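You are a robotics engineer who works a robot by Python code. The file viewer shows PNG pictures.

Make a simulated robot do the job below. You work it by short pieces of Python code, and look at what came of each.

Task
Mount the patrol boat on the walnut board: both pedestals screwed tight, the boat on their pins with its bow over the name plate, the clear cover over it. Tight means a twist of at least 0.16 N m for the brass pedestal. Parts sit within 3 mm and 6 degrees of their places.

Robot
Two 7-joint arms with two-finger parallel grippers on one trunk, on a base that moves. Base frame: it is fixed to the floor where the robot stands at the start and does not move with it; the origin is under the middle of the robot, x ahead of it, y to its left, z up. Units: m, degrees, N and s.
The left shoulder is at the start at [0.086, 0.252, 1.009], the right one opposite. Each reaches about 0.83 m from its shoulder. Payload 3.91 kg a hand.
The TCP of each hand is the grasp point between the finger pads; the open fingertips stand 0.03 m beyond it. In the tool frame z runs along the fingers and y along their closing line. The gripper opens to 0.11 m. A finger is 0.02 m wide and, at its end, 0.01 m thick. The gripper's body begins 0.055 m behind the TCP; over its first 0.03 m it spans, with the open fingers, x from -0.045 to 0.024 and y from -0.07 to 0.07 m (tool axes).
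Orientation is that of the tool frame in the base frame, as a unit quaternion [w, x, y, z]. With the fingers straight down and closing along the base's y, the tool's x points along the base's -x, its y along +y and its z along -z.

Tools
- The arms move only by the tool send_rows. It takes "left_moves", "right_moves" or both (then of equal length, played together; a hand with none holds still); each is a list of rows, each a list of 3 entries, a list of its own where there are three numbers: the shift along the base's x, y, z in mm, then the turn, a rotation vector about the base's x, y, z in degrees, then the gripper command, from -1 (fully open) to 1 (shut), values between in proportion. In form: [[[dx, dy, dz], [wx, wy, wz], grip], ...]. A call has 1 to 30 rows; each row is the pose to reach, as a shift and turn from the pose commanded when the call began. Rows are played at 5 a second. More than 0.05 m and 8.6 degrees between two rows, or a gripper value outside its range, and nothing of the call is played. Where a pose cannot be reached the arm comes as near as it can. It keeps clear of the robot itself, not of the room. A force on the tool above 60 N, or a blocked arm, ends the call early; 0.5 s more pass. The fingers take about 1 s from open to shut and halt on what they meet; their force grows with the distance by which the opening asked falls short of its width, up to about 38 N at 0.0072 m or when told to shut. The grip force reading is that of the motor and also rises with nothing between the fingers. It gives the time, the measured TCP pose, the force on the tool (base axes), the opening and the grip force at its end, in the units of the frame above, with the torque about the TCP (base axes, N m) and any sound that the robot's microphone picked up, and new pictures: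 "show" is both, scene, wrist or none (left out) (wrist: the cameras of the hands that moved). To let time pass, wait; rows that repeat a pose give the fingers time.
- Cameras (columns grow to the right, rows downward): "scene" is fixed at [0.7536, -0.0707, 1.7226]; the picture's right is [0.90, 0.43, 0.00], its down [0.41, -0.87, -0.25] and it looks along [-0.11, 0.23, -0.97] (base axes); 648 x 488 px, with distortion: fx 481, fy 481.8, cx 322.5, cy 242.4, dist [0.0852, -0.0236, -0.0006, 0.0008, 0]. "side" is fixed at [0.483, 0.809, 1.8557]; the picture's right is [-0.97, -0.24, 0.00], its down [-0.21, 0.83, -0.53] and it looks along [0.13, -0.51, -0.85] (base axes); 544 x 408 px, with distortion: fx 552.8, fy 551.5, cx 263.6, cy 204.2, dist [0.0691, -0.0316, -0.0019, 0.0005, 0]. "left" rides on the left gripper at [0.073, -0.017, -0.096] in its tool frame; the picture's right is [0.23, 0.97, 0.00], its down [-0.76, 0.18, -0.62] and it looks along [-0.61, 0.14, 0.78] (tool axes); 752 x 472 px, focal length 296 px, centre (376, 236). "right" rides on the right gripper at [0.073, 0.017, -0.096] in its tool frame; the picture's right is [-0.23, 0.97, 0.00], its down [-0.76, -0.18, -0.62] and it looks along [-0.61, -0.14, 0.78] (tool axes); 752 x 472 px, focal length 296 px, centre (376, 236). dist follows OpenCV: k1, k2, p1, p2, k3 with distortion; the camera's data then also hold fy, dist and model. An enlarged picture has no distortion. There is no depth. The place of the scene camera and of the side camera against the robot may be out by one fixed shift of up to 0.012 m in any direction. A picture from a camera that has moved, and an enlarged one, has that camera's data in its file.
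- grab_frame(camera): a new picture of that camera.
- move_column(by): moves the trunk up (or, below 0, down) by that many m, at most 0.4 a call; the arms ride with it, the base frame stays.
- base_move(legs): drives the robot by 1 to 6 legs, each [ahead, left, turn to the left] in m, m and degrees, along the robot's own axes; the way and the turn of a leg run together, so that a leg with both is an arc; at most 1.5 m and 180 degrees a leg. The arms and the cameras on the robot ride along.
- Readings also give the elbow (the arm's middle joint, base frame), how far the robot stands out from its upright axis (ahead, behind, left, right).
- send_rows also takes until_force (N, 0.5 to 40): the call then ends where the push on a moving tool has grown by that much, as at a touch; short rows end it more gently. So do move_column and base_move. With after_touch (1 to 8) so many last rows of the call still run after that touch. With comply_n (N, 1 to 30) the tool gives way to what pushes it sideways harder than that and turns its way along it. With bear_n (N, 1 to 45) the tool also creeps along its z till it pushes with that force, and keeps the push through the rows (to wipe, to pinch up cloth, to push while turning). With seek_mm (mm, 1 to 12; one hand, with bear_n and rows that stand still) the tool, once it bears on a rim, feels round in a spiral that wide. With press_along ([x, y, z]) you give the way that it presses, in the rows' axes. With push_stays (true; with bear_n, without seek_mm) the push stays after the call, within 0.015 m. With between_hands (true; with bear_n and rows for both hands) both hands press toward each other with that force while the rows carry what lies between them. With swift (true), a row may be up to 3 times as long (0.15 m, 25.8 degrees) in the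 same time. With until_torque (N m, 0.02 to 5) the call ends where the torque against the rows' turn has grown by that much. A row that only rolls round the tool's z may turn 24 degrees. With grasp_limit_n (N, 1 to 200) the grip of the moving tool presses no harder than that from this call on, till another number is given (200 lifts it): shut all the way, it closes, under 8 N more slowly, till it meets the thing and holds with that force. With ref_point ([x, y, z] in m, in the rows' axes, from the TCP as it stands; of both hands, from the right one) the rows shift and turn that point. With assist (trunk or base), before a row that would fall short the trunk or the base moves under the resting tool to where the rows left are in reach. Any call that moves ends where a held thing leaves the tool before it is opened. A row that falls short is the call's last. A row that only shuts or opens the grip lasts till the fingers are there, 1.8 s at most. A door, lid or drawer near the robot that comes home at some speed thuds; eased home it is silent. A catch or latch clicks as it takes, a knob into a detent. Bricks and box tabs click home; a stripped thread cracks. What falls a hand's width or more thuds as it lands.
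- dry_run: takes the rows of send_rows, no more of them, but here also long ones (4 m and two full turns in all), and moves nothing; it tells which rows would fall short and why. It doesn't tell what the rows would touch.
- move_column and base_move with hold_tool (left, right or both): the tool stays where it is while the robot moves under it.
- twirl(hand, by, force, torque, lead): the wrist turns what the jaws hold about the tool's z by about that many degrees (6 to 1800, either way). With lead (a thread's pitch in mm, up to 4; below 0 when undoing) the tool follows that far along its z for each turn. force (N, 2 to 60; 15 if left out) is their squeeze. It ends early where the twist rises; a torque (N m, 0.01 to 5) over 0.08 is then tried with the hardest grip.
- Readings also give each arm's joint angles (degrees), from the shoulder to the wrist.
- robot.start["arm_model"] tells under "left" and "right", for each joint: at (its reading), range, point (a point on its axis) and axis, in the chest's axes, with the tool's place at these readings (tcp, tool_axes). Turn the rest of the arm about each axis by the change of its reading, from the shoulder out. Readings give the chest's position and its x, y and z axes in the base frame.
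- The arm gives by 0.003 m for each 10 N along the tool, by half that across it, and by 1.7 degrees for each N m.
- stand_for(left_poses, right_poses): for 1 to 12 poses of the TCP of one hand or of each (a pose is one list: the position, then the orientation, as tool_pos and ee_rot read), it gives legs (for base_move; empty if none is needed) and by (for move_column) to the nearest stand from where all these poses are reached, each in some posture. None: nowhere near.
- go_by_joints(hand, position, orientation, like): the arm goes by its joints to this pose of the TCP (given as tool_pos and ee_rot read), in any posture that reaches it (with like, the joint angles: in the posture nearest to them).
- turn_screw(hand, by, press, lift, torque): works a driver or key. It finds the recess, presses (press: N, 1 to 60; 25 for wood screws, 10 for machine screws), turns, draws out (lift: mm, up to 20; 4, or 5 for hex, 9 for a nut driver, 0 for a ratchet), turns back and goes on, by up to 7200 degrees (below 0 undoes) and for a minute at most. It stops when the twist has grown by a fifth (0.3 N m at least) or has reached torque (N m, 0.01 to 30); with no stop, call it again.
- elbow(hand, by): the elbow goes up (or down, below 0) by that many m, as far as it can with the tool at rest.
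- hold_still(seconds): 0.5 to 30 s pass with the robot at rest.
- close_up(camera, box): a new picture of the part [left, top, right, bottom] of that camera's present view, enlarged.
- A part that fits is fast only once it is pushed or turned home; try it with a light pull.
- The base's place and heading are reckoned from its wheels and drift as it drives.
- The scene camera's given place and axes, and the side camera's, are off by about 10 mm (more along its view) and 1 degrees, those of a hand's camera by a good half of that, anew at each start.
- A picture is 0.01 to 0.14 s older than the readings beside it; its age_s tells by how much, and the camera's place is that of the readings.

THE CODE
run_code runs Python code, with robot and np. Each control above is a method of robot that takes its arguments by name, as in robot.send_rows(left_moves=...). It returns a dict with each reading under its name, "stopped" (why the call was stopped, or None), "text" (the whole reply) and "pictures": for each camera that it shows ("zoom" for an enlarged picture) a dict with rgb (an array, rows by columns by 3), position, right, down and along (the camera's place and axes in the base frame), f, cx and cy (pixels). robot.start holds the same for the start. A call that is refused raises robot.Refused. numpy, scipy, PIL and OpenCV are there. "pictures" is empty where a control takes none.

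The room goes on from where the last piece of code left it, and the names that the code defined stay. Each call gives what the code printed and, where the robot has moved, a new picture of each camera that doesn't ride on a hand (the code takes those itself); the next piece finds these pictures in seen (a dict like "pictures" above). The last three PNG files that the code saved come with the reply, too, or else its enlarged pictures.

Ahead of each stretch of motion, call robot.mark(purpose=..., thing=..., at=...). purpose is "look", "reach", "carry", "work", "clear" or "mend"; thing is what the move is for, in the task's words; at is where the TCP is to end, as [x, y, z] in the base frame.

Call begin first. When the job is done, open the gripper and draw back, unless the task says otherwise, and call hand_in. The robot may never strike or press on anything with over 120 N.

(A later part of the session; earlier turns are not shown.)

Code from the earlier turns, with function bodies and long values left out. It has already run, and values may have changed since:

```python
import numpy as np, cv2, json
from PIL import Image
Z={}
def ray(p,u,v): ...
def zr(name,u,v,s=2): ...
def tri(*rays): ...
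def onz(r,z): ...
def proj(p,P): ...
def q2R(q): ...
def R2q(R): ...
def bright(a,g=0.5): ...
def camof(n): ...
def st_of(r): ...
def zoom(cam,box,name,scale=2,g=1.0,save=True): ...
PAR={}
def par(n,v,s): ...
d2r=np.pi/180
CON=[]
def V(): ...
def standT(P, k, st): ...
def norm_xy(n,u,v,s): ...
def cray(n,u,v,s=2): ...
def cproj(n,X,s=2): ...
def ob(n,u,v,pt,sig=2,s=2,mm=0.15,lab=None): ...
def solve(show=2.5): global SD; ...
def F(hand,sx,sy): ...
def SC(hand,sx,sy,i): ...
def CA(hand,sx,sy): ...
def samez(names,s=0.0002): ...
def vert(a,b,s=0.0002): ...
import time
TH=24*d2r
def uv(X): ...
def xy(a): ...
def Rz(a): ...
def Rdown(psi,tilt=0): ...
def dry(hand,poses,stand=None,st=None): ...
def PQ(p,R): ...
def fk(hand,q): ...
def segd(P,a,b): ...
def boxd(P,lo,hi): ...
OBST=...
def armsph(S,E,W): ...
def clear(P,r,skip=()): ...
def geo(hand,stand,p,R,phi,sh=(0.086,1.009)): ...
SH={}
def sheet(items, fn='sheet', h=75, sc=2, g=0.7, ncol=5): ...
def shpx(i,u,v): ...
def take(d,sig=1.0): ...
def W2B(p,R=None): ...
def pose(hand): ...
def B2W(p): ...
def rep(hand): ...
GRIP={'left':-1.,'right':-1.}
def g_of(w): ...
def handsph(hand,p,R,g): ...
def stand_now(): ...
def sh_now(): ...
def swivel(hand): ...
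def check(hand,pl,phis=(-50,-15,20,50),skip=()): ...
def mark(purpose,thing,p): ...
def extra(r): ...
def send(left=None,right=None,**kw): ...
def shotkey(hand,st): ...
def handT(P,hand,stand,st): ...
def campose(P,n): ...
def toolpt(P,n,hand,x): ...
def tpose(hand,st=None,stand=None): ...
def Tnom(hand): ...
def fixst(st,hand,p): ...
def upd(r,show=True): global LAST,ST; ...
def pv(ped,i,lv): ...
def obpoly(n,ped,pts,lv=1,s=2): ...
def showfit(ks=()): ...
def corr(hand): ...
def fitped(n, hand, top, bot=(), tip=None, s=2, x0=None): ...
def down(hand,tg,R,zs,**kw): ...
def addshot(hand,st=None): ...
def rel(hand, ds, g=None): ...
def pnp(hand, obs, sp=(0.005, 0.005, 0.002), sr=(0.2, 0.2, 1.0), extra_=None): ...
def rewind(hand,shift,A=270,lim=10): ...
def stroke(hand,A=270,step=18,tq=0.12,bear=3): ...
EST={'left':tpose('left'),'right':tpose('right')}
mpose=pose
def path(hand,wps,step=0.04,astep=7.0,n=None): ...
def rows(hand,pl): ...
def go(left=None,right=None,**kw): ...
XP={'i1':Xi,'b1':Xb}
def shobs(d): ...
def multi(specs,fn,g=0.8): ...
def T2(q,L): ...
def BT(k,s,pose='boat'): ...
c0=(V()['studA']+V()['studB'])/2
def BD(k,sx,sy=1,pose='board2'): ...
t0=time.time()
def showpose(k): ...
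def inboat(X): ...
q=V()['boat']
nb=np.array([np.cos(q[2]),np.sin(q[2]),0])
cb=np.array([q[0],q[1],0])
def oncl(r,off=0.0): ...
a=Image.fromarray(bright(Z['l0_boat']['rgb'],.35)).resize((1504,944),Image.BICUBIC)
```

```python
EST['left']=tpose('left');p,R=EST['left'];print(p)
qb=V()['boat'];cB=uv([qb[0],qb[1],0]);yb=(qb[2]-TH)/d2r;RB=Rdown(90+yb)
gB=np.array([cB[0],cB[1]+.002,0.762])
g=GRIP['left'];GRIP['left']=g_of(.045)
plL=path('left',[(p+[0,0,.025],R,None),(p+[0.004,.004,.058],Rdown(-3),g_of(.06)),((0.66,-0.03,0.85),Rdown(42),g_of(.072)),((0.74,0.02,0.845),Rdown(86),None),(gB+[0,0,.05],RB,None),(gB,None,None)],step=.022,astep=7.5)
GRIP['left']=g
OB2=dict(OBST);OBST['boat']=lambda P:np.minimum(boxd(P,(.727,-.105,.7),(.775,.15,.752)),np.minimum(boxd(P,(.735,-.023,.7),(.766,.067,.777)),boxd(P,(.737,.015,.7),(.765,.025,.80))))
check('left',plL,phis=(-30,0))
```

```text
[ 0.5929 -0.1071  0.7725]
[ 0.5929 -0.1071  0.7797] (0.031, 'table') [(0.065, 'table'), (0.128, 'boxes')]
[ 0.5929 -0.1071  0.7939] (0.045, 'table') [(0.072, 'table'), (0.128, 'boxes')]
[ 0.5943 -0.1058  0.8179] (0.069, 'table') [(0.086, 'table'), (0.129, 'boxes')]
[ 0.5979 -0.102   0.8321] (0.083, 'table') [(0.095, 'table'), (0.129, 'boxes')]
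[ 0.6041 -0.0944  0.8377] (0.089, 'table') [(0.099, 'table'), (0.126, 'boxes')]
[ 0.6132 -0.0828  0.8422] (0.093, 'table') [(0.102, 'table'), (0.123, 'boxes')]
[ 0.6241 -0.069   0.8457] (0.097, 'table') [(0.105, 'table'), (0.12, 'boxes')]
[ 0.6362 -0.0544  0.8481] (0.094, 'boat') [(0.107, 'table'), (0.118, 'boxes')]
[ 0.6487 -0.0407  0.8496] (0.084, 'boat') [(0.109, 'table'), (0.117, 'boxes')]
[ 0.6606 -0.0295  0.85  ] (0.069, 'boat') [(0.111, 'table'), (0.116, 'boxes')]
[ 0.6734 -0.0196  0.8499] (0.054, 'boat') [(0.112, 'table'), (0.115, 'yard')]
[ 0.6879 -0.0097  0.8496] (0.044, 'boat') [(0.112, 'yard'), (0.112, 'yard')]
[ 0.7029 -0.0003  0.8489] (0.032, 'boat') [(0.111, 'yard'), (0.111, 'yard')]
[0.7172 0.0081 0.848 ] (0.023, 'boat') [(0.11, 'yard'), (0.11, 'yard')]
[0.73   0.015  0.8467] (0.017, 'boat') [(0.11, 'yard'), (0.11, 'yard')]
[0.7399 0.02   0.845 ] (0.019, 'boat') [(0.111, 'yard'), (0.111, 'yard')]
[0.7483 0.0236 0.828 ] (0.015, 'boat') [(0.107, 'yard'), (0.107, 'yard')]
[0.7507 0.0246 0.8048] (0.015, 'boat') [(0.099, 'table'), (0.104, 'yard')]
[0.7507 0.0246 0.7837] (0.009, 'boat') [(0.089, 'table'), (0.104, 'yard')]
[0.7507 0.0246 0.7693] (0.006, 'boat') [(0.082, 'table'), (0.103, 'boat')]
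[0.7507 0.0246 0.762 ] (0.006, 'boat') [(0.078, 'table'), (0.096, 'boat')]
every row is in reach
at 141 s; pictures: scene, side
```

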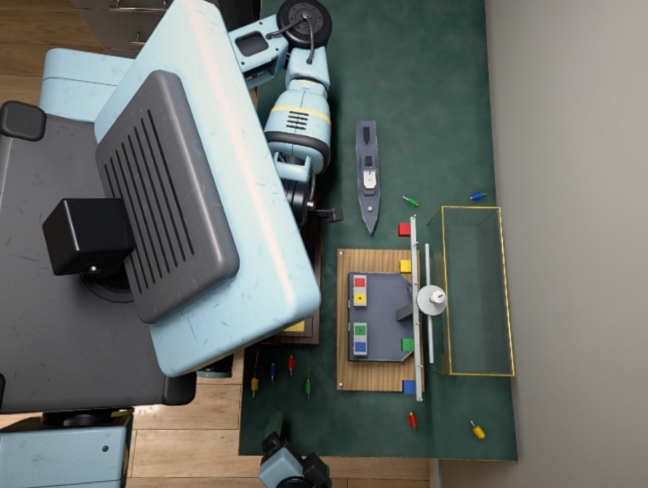

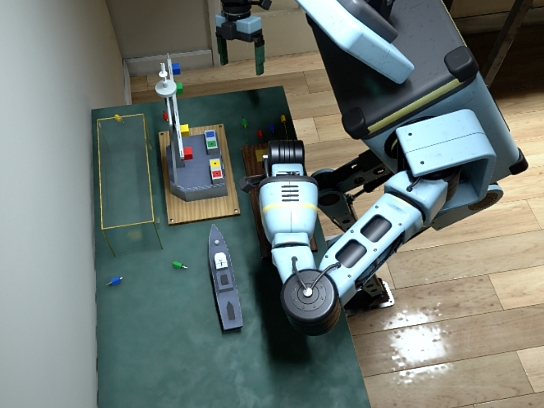

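```python
mark('clear','second brass pedestal',plL[3][0])
send(left=[[[0,0,1.6],[0,0,.5],g_of(.045)]],grasp_limit_n=200)
mark('reach','patrol boat',gB)
go(left=plL);print(swivel('left'),gB)
zoom('left',None,'l13',g=0.7)
def Bpts(pose,names): return [('%s%+d'%(k,s),BT(k,s,pose)(V(),0)) for k,s in names]
BN=[('ra',-1),('ra',1),('fa',-1),('fa',1),('ha',-1),('ha',1),('ff',-1),('ff',1)]
XP.update(dict(Bpts('boat',BN)))
sheet([('left',a) for a in Bpts('boat',BN)],h=110,ncol=4,g=0.6)
```

```text
>> left joints allow a turn about the tool's z of: [80.0, -270.0]
left tcp [ 0.5911 -0.1072  0.7706] psi 346.71 z [-0.0028 -0.0009 -1.    ] F [0.122  0.2741 0.7   ] T [ 0.0142 -0.0173 -0.02  ] open 0.0446 0.0 
   q [112.7, 39.5, -88.6, 139.3, 78.8, -93.0, -94.5] elbow [0.6108 0.2011 0.9528] chest [ 0.3302 -0.2433  1.0223] t 141.8
>> left joints allow a turn about the tool's z of: [140.0, -200.0]
left tcp [0.7502 0.0237 0.7615] psi 91.92 z [-0.0027 -0.0061 -1.    ] F [-0.3548  0.9242 -0.5   ] T [ 0.0315 -0.0031  0.    ] open 0.0726 0.1 
   q [112.6, 54.1, -84.6, 111.1, 81.8, -87.9, -31.9] elbow [0.5563 0.2632 0.9659] chest [ 0.3301 -0.2434  1.0227] t 146.4
(np.float64(-2.920553737608456), (0.095, 'boat')) [0.7507 0.0246 0.762 ]
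at 146 s; pictures: scene, side, l13.png, sheet.png
```

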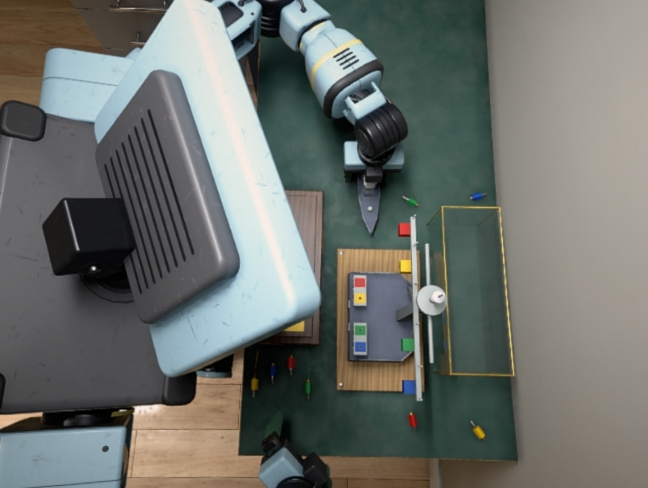

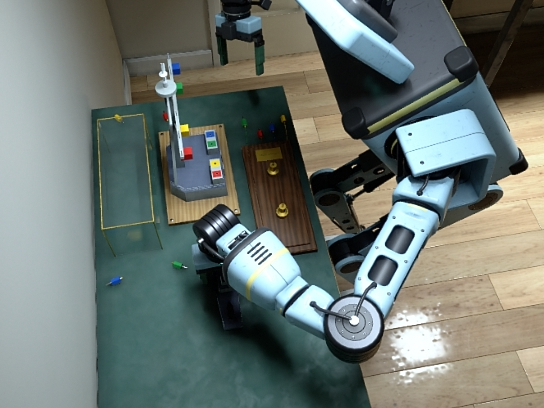

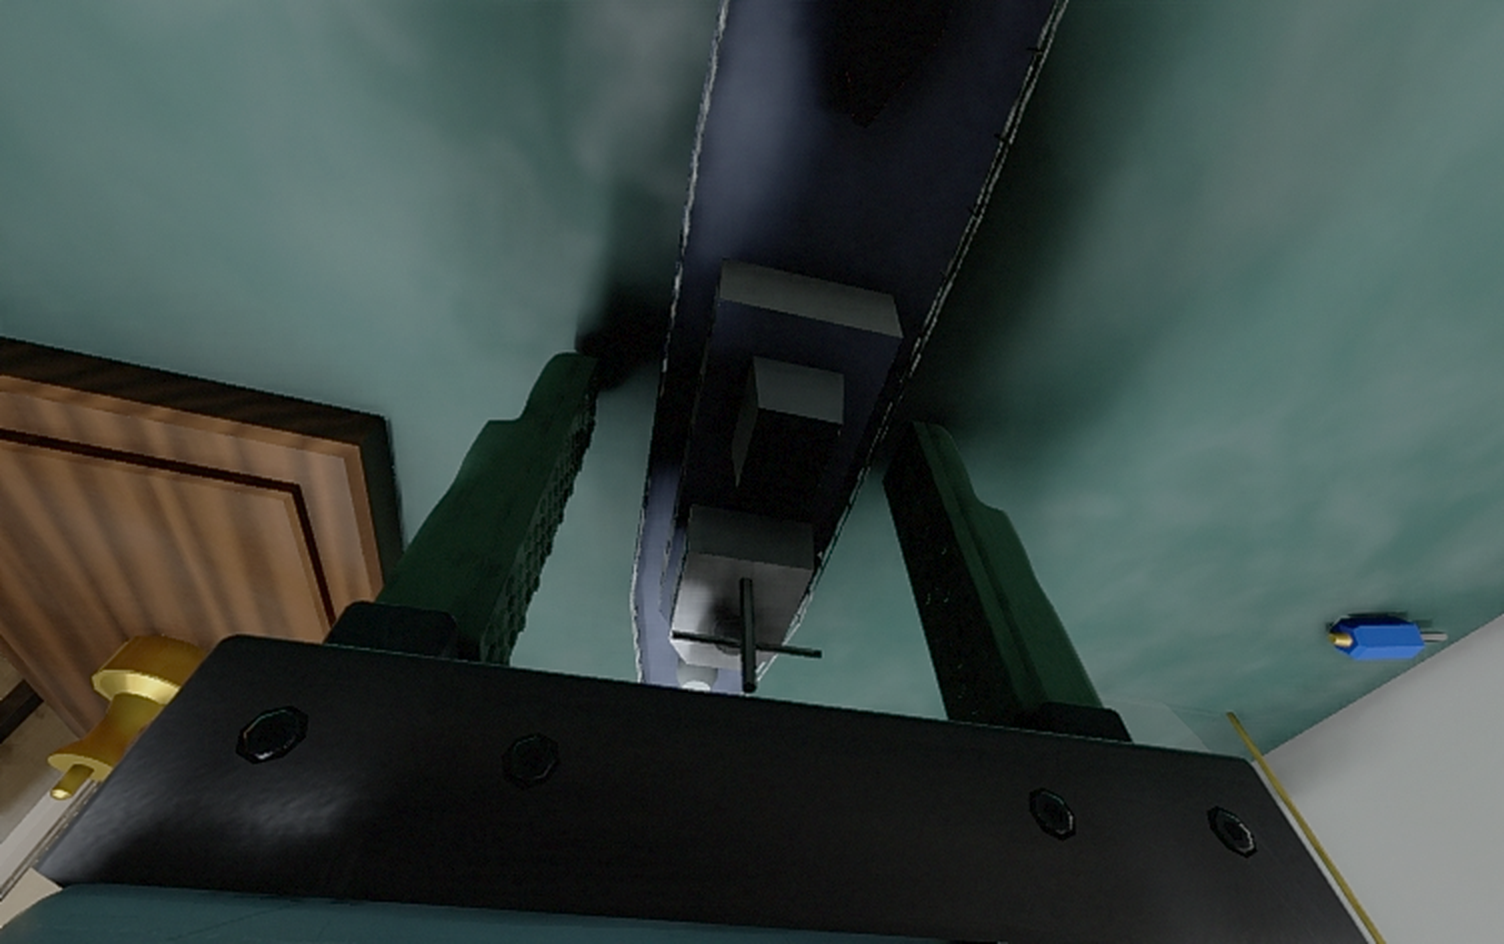

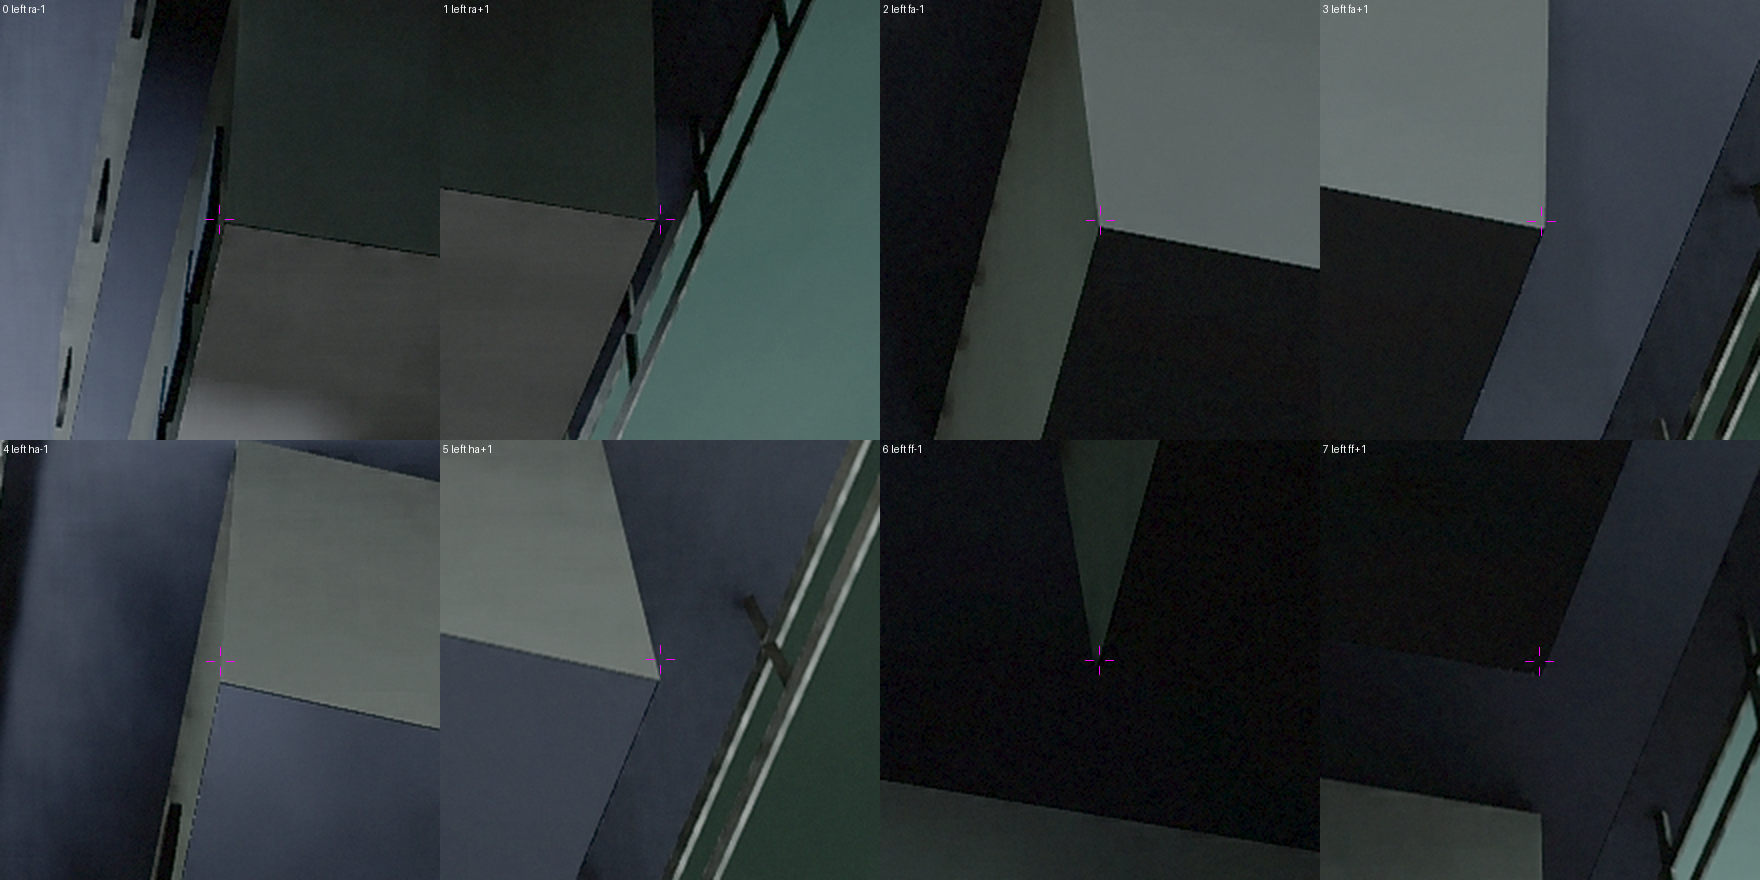

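```python
kL=addshot('left');kR=addshot('right')
for i,a in {0:(225,223),1:(657,221),2:(1100,227),3:(1544,229),4:(220,683),5:(660,681),6:(1096,672),7:(1535,674)}.items(): ob(*shpx(i,*a),BT(*BN[i]),sig=1,s=1,mm=.03,lab='B'+BN[i][0])
def Dpts(names,pose='board2'): return [('%s%+d%+d'%(k,a,b),BD(k,a,b,pose)(V(),0)) for k,a,b in names]
DN=[('pin',0,1),('pin',0,-1),('pin',0,1),('pin',0,-1),('pin',0,1),('it',1,1),('bt',1,1)]
sheet([(c,a) for c,a in zip(['side','side','right','right','left','left','left'],Dpts(DN))]+[('left','c2b'),('left','mast'),('right','sc3'),('right','k_b'),('right','k_r')],h=75,ncol=6,g=0.6)
```

```text
at 146 s; pictures: sheet.png
```

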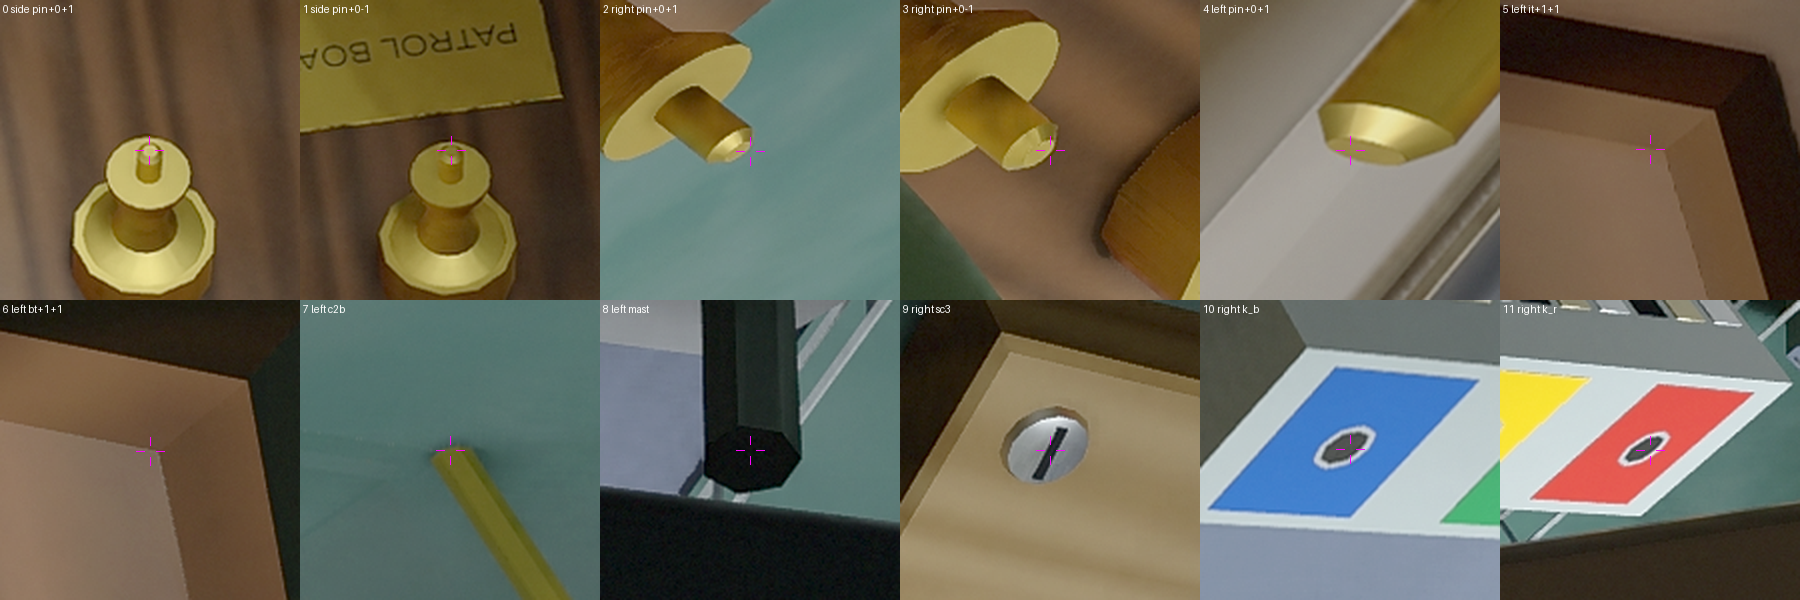

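```python
for i,a in {0:(150,150),1:(451,150),2:(736,149),3:(1040,152),4:(1372,152),5:(1663,152),6:(158,452)}.items(): ob(*shpx(i,*a),BD(*DN[i]),sig=1,s=1,mm=.05,lab='D'+DN[i][0])
take({7:(452,454),8:(753,460),9:(1049,450),10:(1345,448),11:(1643,449)})
solve(2)
for k in('boat','board2'): showpose(k)
for k in PAR:
    if k[0]=='B':print(k,V()[k])
p,R=tpose('left');print(p,R[:,2],np.arctan2(R[1,0],R[0,0])/d2r);EST['left']=(p,R)
qb=V()['boat'];cB=uv([qb[0],qb[1],0]);yb=(qb[2]-TH)/d2r;RB=Rdown(90+yb);gB=np.array([cB[0],p[1],p[2]])
go(left=[(gB,RB,g_of(.058)),(gB,RB,1)],grasp_limit_n=16)
sheet([('left',a) for a in Bpts('boat',BN[:6])]+[('left','mast'),('scene','gun'),('scene',Bpts('boat',[('bw',0)])[0])],h=100,ncol=5,g=0.6)
```

```text
rms 0.40193350639815734 cost 83.07918406465271
boat [0.7507 0.0226] yaw 2.179611160752707 [0.001  0.001  0.0022]
board2 [ 0.592 -0.167] yaw -0.5425520332592735 [0.0008 0.0009 0.0023]
Bst [0.02   0.1266 0.7488]
Bbw [ 0.001  -0.1266  0.7488]
Bra [ 0.012  -0.0003  0.7745]
Brf [ 0.007  -0.0363  0.7745]
Bfa [0.0065 0.0337 0.7756]
Bff [0.0064 0.0175 0.7754]
Bda [0.0069 0.1095 0.7547]
Bha [0.015  0.0437 0.7626]
Bkn [ 0.0232 -0.0425  0.7489]
[0.7501 0.0242 0.7616] [-0.0033 -0.0065 -1.    ] 91.87153837303553
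>> left joints allow a turn about the tool's z of: [140.0, -200.0]
left tcp [0.7505 0.0237 0.7601] psi 91.96 z [ 0.0034  0.0005 -1.    ] F [-0.5475  1.2289  0.6   ] T [-0.0031 -0.0315  0.05  ] open 0.0454 13.4 
   q [112.6, 54.0, -84.7, 111.3, 81.2, -88.1, -31.6] elbow [0.5522 0.264  0.9693] chest [ 0.3301 -0.2433  1.0227] t 148.3
at 148 s; pictures: scene, side, sheet.png
```

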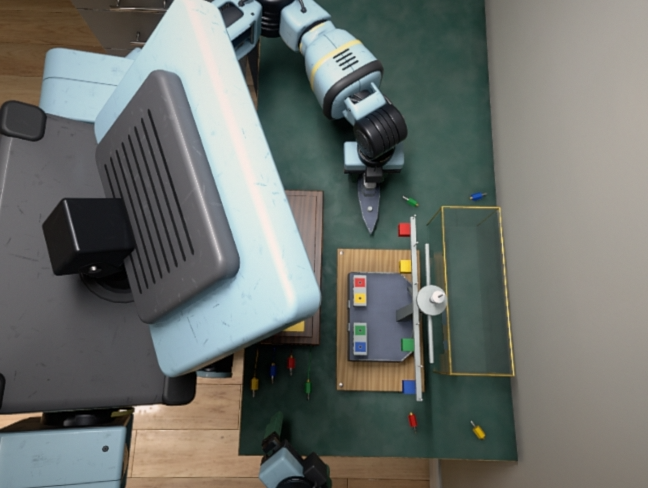

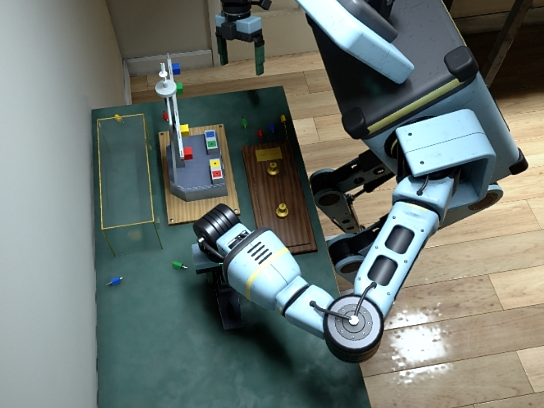

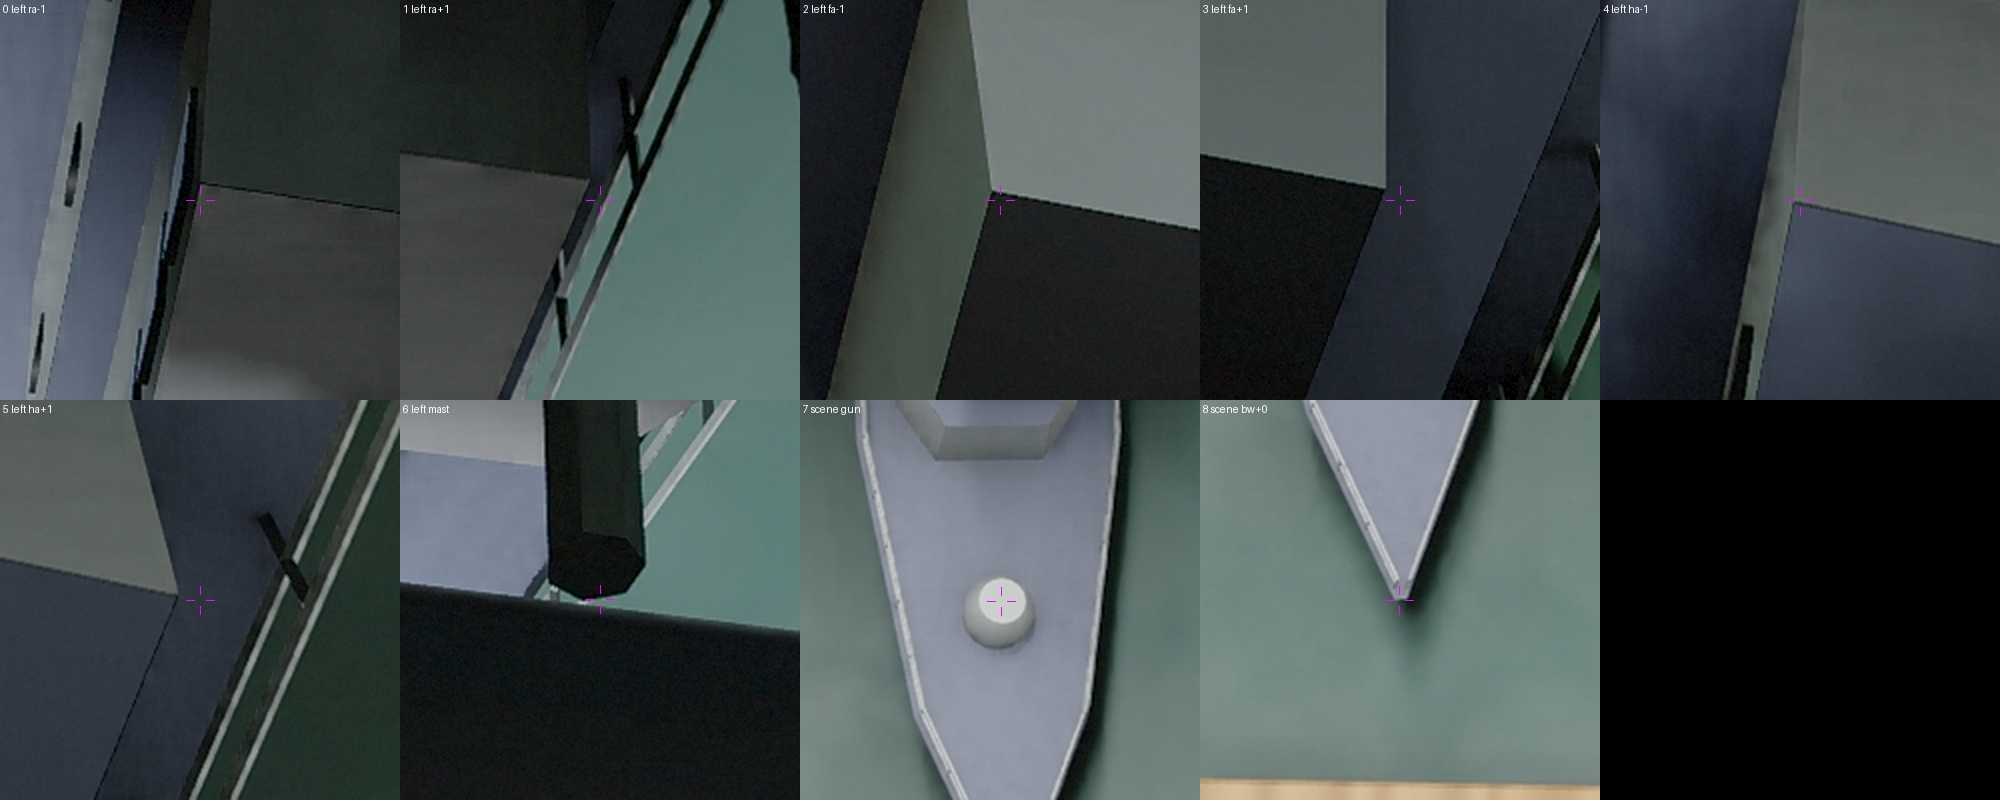

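```python
XP.update(dict(Bpts('boat',BN)))
p,R=pnp('left',shobs({0:(200,183),1:(589,180),2:(992,190),3:(1386,189),4:(1794,202),5:(179,596),6:(597,566)}),sp=(.002,.002,.002),sr=(.3,.3,.3))
print(p,R[:,2]);EST['left']=(p,R)
ZT=0.7192
Rb0=Rz(yb);ob0=np.array([cB[0],cB[1],ZT])+Rb0@[0,-.0003,0]   # boat frame: keel, midway between the holes
BH=(R.T@(ob0-p),R.T@Rb0);print(BH[0])
REF={i:SH[i] for i in SH}
def boatmodel(k,s=0): 
    L=inboat(V()[k]) if k in('gun','dome','mast') else V()['B'+k]*[s,1,1]
    return L-[0,-.0003,ZT]
def hand_for(o,Rb,H): R=Rb@H[1].T;return o-R@H[0],R
q2=V()['board2'];cD=uv([q2[0],q2[1],0]);yD=(q2[2]-TH)/d2r;zpin=V()['Dpin'][2]
tg,Rt=hand_for(np.array([cD[0],cD[1],zpin+.006]),Rz(yD),BH);print(tg)
pl=[(p+[0,0,.0015],R,1.),(p+[0,0,.006],R,1.)];EST['left']=pl[-1][:2]
pl+=path('left',[((0.746,0.024,0.805),None,None),((0.69,0.008,0.841),None,None),((0.615,-0.08,0.848),Rt,None),(tg+[0.001,0.012,0.01],None,None),(tg,None,None)],step=.025)
EST['left']=(p,R)
dr=robot.dry_run(left_moves=rows('left',pl))['text'];print(len(pl),dr)
if dr.startswith('every'):
    mark('carry','patrol boat',tg-[0,0,.014])
    r=go(left=pl)
    zoom('left',None,'l14',g=0.7);zoom('right',[430,60,720,260],'r22',g=0.6)
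    pm,Rm=mpose('left');pe,Re=EST['left']
    W=lambda k,s,p,R:('%s%+d'%(k,s),xy(p+R@(BH[0]+BH[1]@boatmodel(k,s))))
    DN=[('pa',-1,1),('it',-1,1),('it',1,1),('pb',-1,1),('it',-1,-1)]
    if not r['stopped']: sheet([('left',W(k,s,pm,Rm)) for k,s in BN[:6]+[('mast',0)]]+[('left','sc1'),('left','k_r')]+[('left',a) for a in Dpts(DN[:3])]+[('right',W('bw',0,pe,Re)),('side',W('bw',0,pe,Re)),('scene',W('bw',0,pe,Re)),('side',W('st',1,pe,Re))]+[('right',a) for a in Dpts(DN[3:])],h=100,ncol=5,g=0.6)
```

```text
pnp shift [0.0001 0.0005 0.0013] turn [ 0.0313 -0.1516 -0.0202] sd [0.0001 0.0001 0.0001] res [-0.2 -0.1  0.4  0.2  0.3  0.4 -0.5 -0.3  0.  -0.2  0.1  0.  -0.2 -0. ]
[0.7506 0.0242 0.7614] [ 0.006  0.001 -1.   ]
[-0.002  -0.0002  0.0422]
[ 0.592  -0.1651  0.8308]
17 every row is in reach
>> left joints allow a turn about the tool's z of: [180.0, -150.0]
left tcp [ 0.5914 -0.1656  0.8299] psi 89.55 z [ 0.0043  0.0034 -1.    ] F [-0.7408  0.5488 -1.9   ] T [-0.0528 -0.0203  0.01  ] open 0.0457 13.3 
   q [120.0, 26.4, -83.5, 134.3, 89.6, -96.5, 16.5] elbow [0.6541 0.1331 0.9861] chest [ 0.3302 -0.2433  1.0229] t 152.1
out left it-1+1
out left it+1+1
at 152 s; pictures: scene, side, l14.png, r22.png, sheet.png
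```

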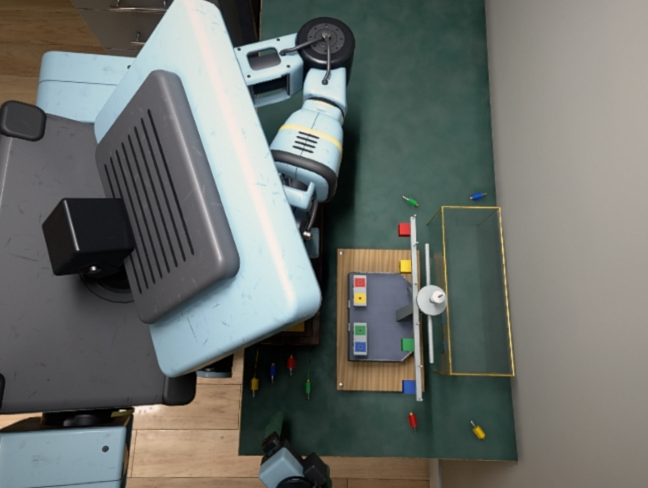

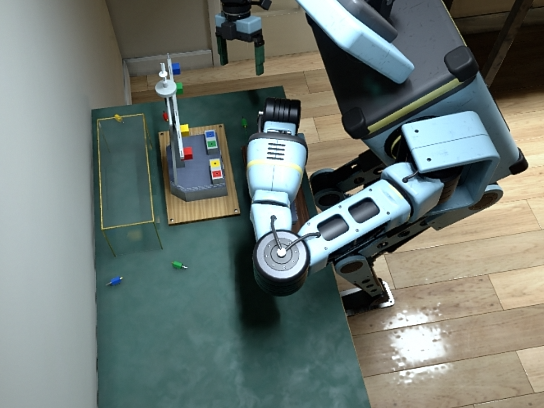

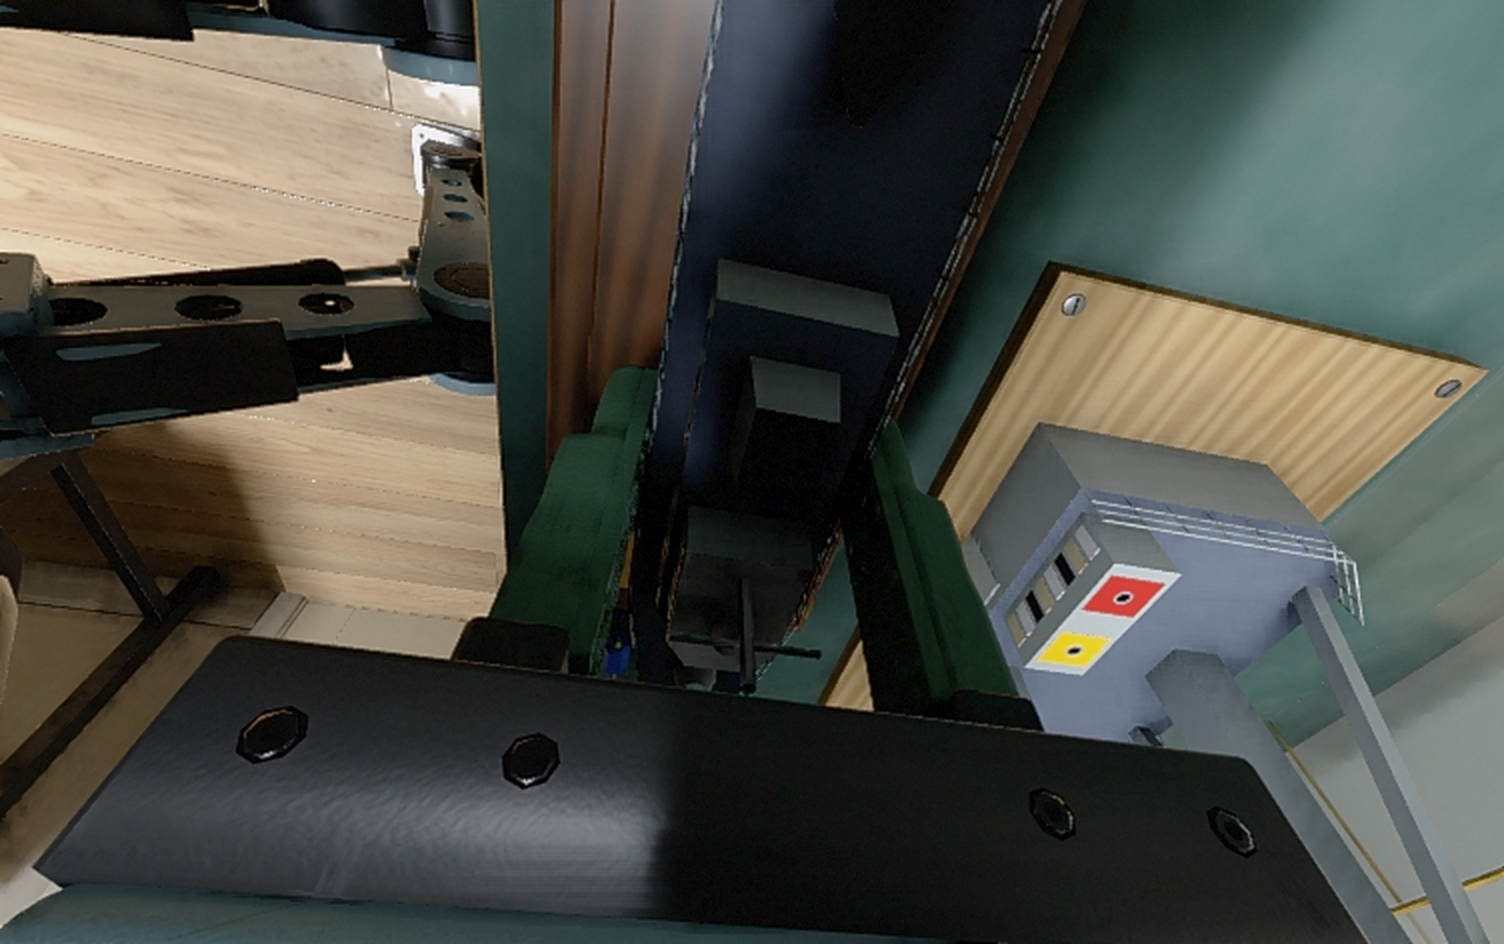

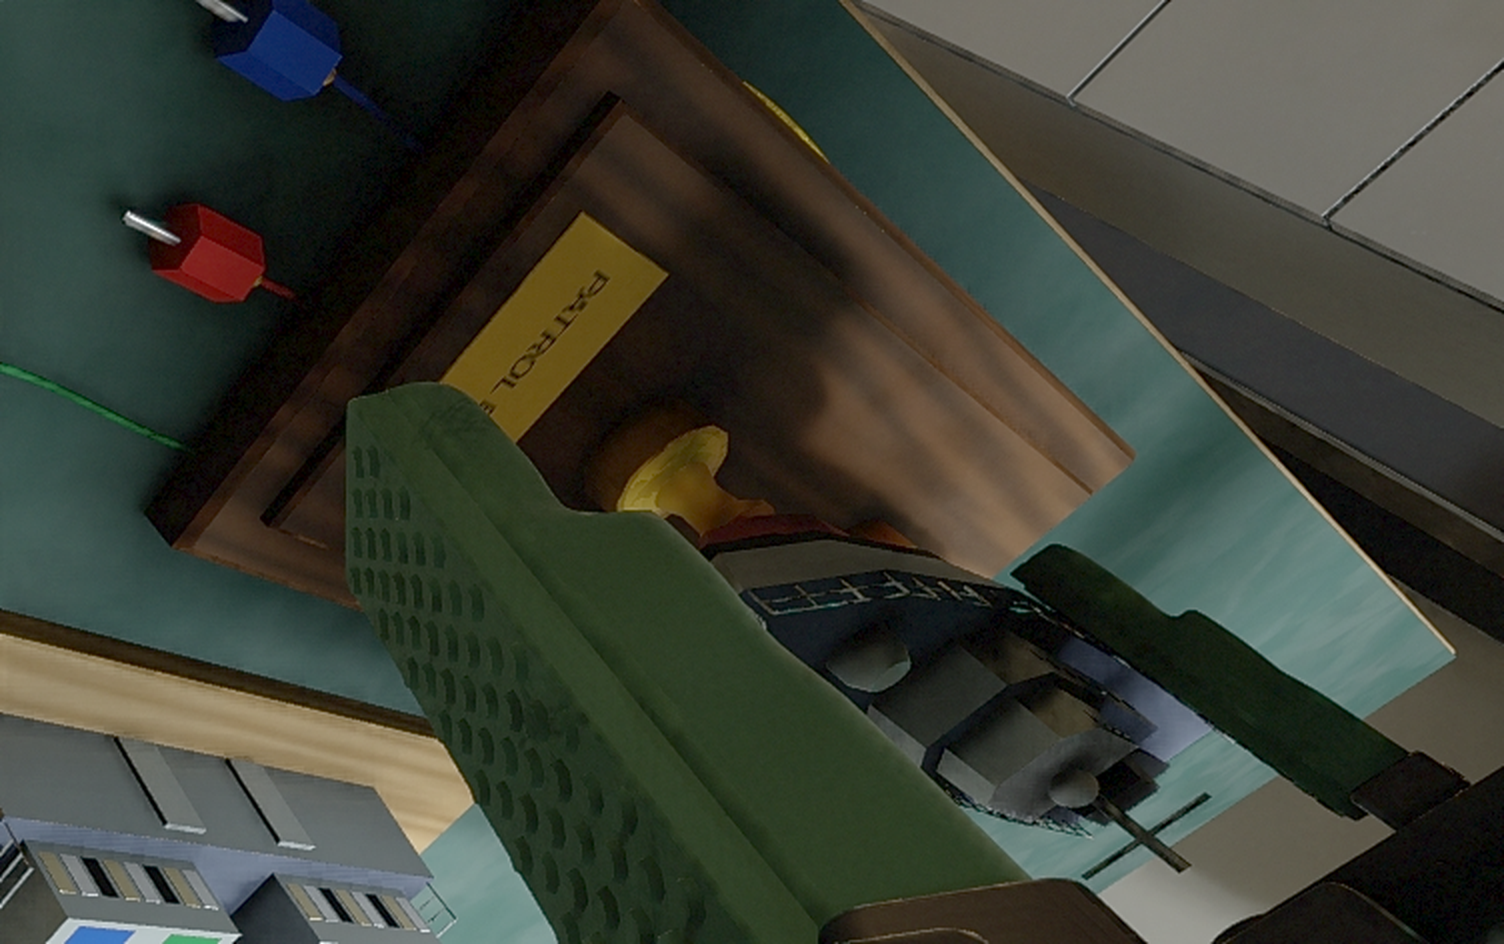

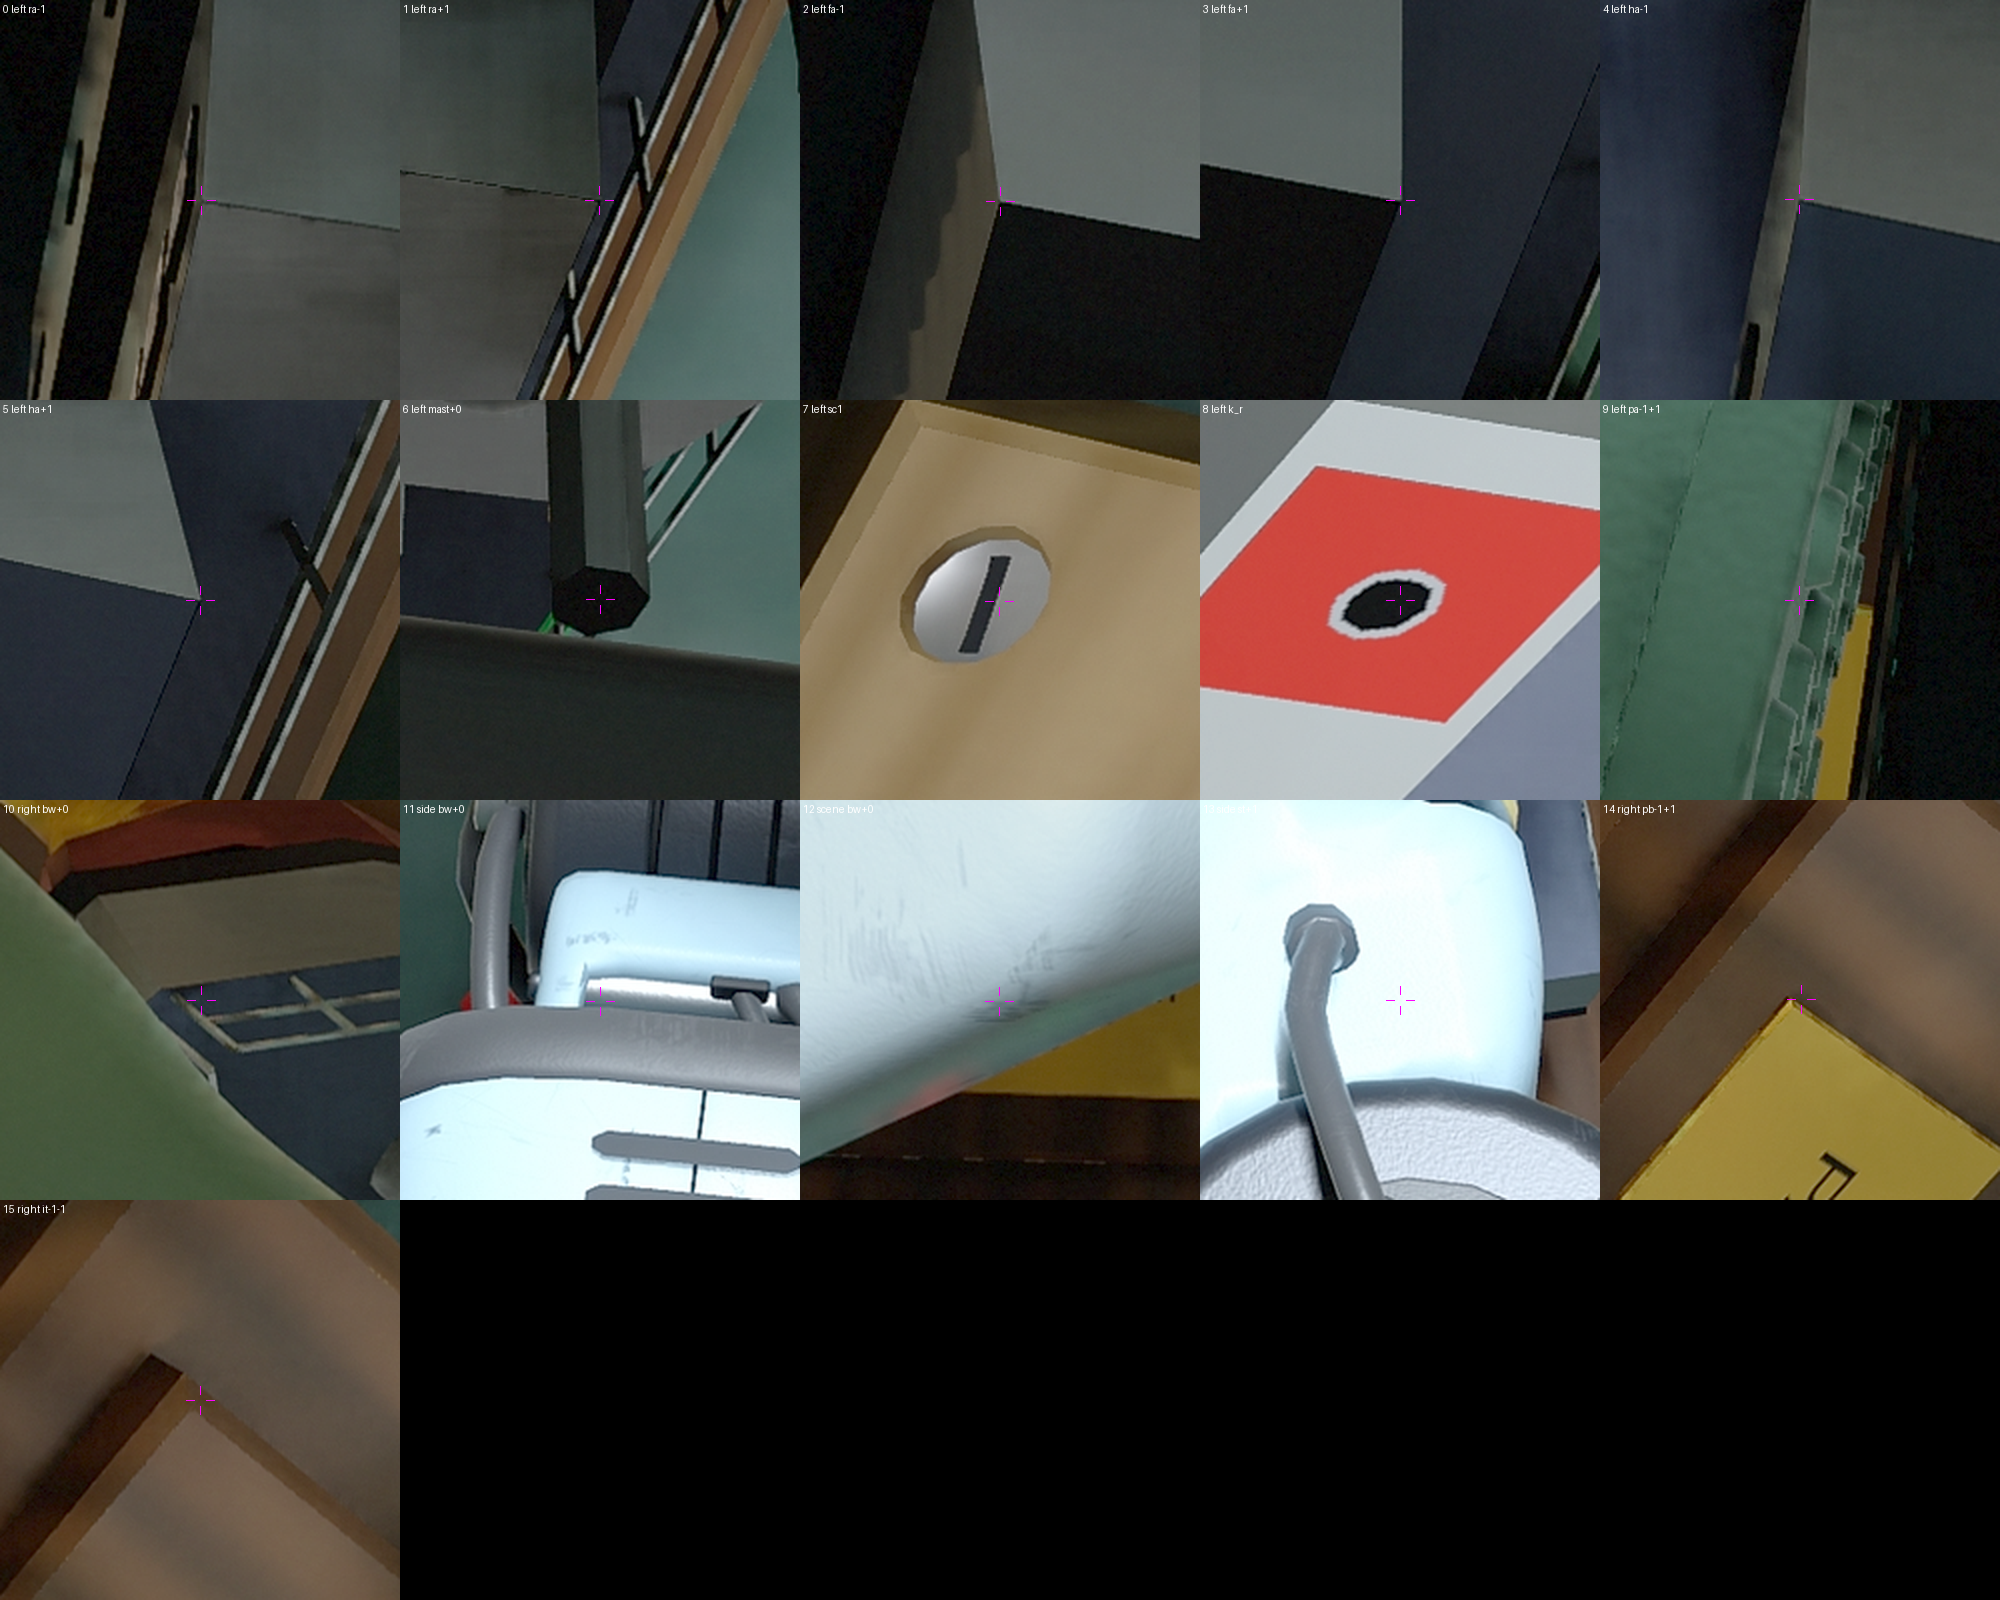

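```python
kL=addshot('left');kR=addshot('right')
def BHp(k,s=0): 
    L=BH[0]+BH[1]@boatmodel(k,s);return lambda P,n: toolpt(P,n,'left',L)
take({7:(982,601),8:(1387,604)})
ob(*shpx(10,155,995),BHp('bw'),sig=1.5,s=1,mm=.1,lab='hbw')
ob(*shpx(14,1792,1001),BD('pb',-1,1),sig=1,s=1,mm=.05);ob(*shpx(15,193,1408),BD('it',-1,-1),sig=1,s=1,mm=.05)
E1=T2(V()['board2'],V()['Dit']*[-1,0,1]+[0,.085,0]);E2=T2(V()['board2'],V()['Dit']*[-1,0,1]+[0,-.01,0])
sheet([('left','sc2'),('left','c3b'),('left',('E1',E1)),('left',('E2',E2))]+[('right',W(k,0,pe,Re)) for k in('gun','dome','mast')]+[('side',W('st',-1,pe,Re)),('right','sc3'),('right','k_b'),('right','k_r'),('right',Dpts([('pa',-1,1)])[0])],h=100,ncol=4,g=0.5)
```

```text
out left E1
at 152 s; pictures: sheet.png
```

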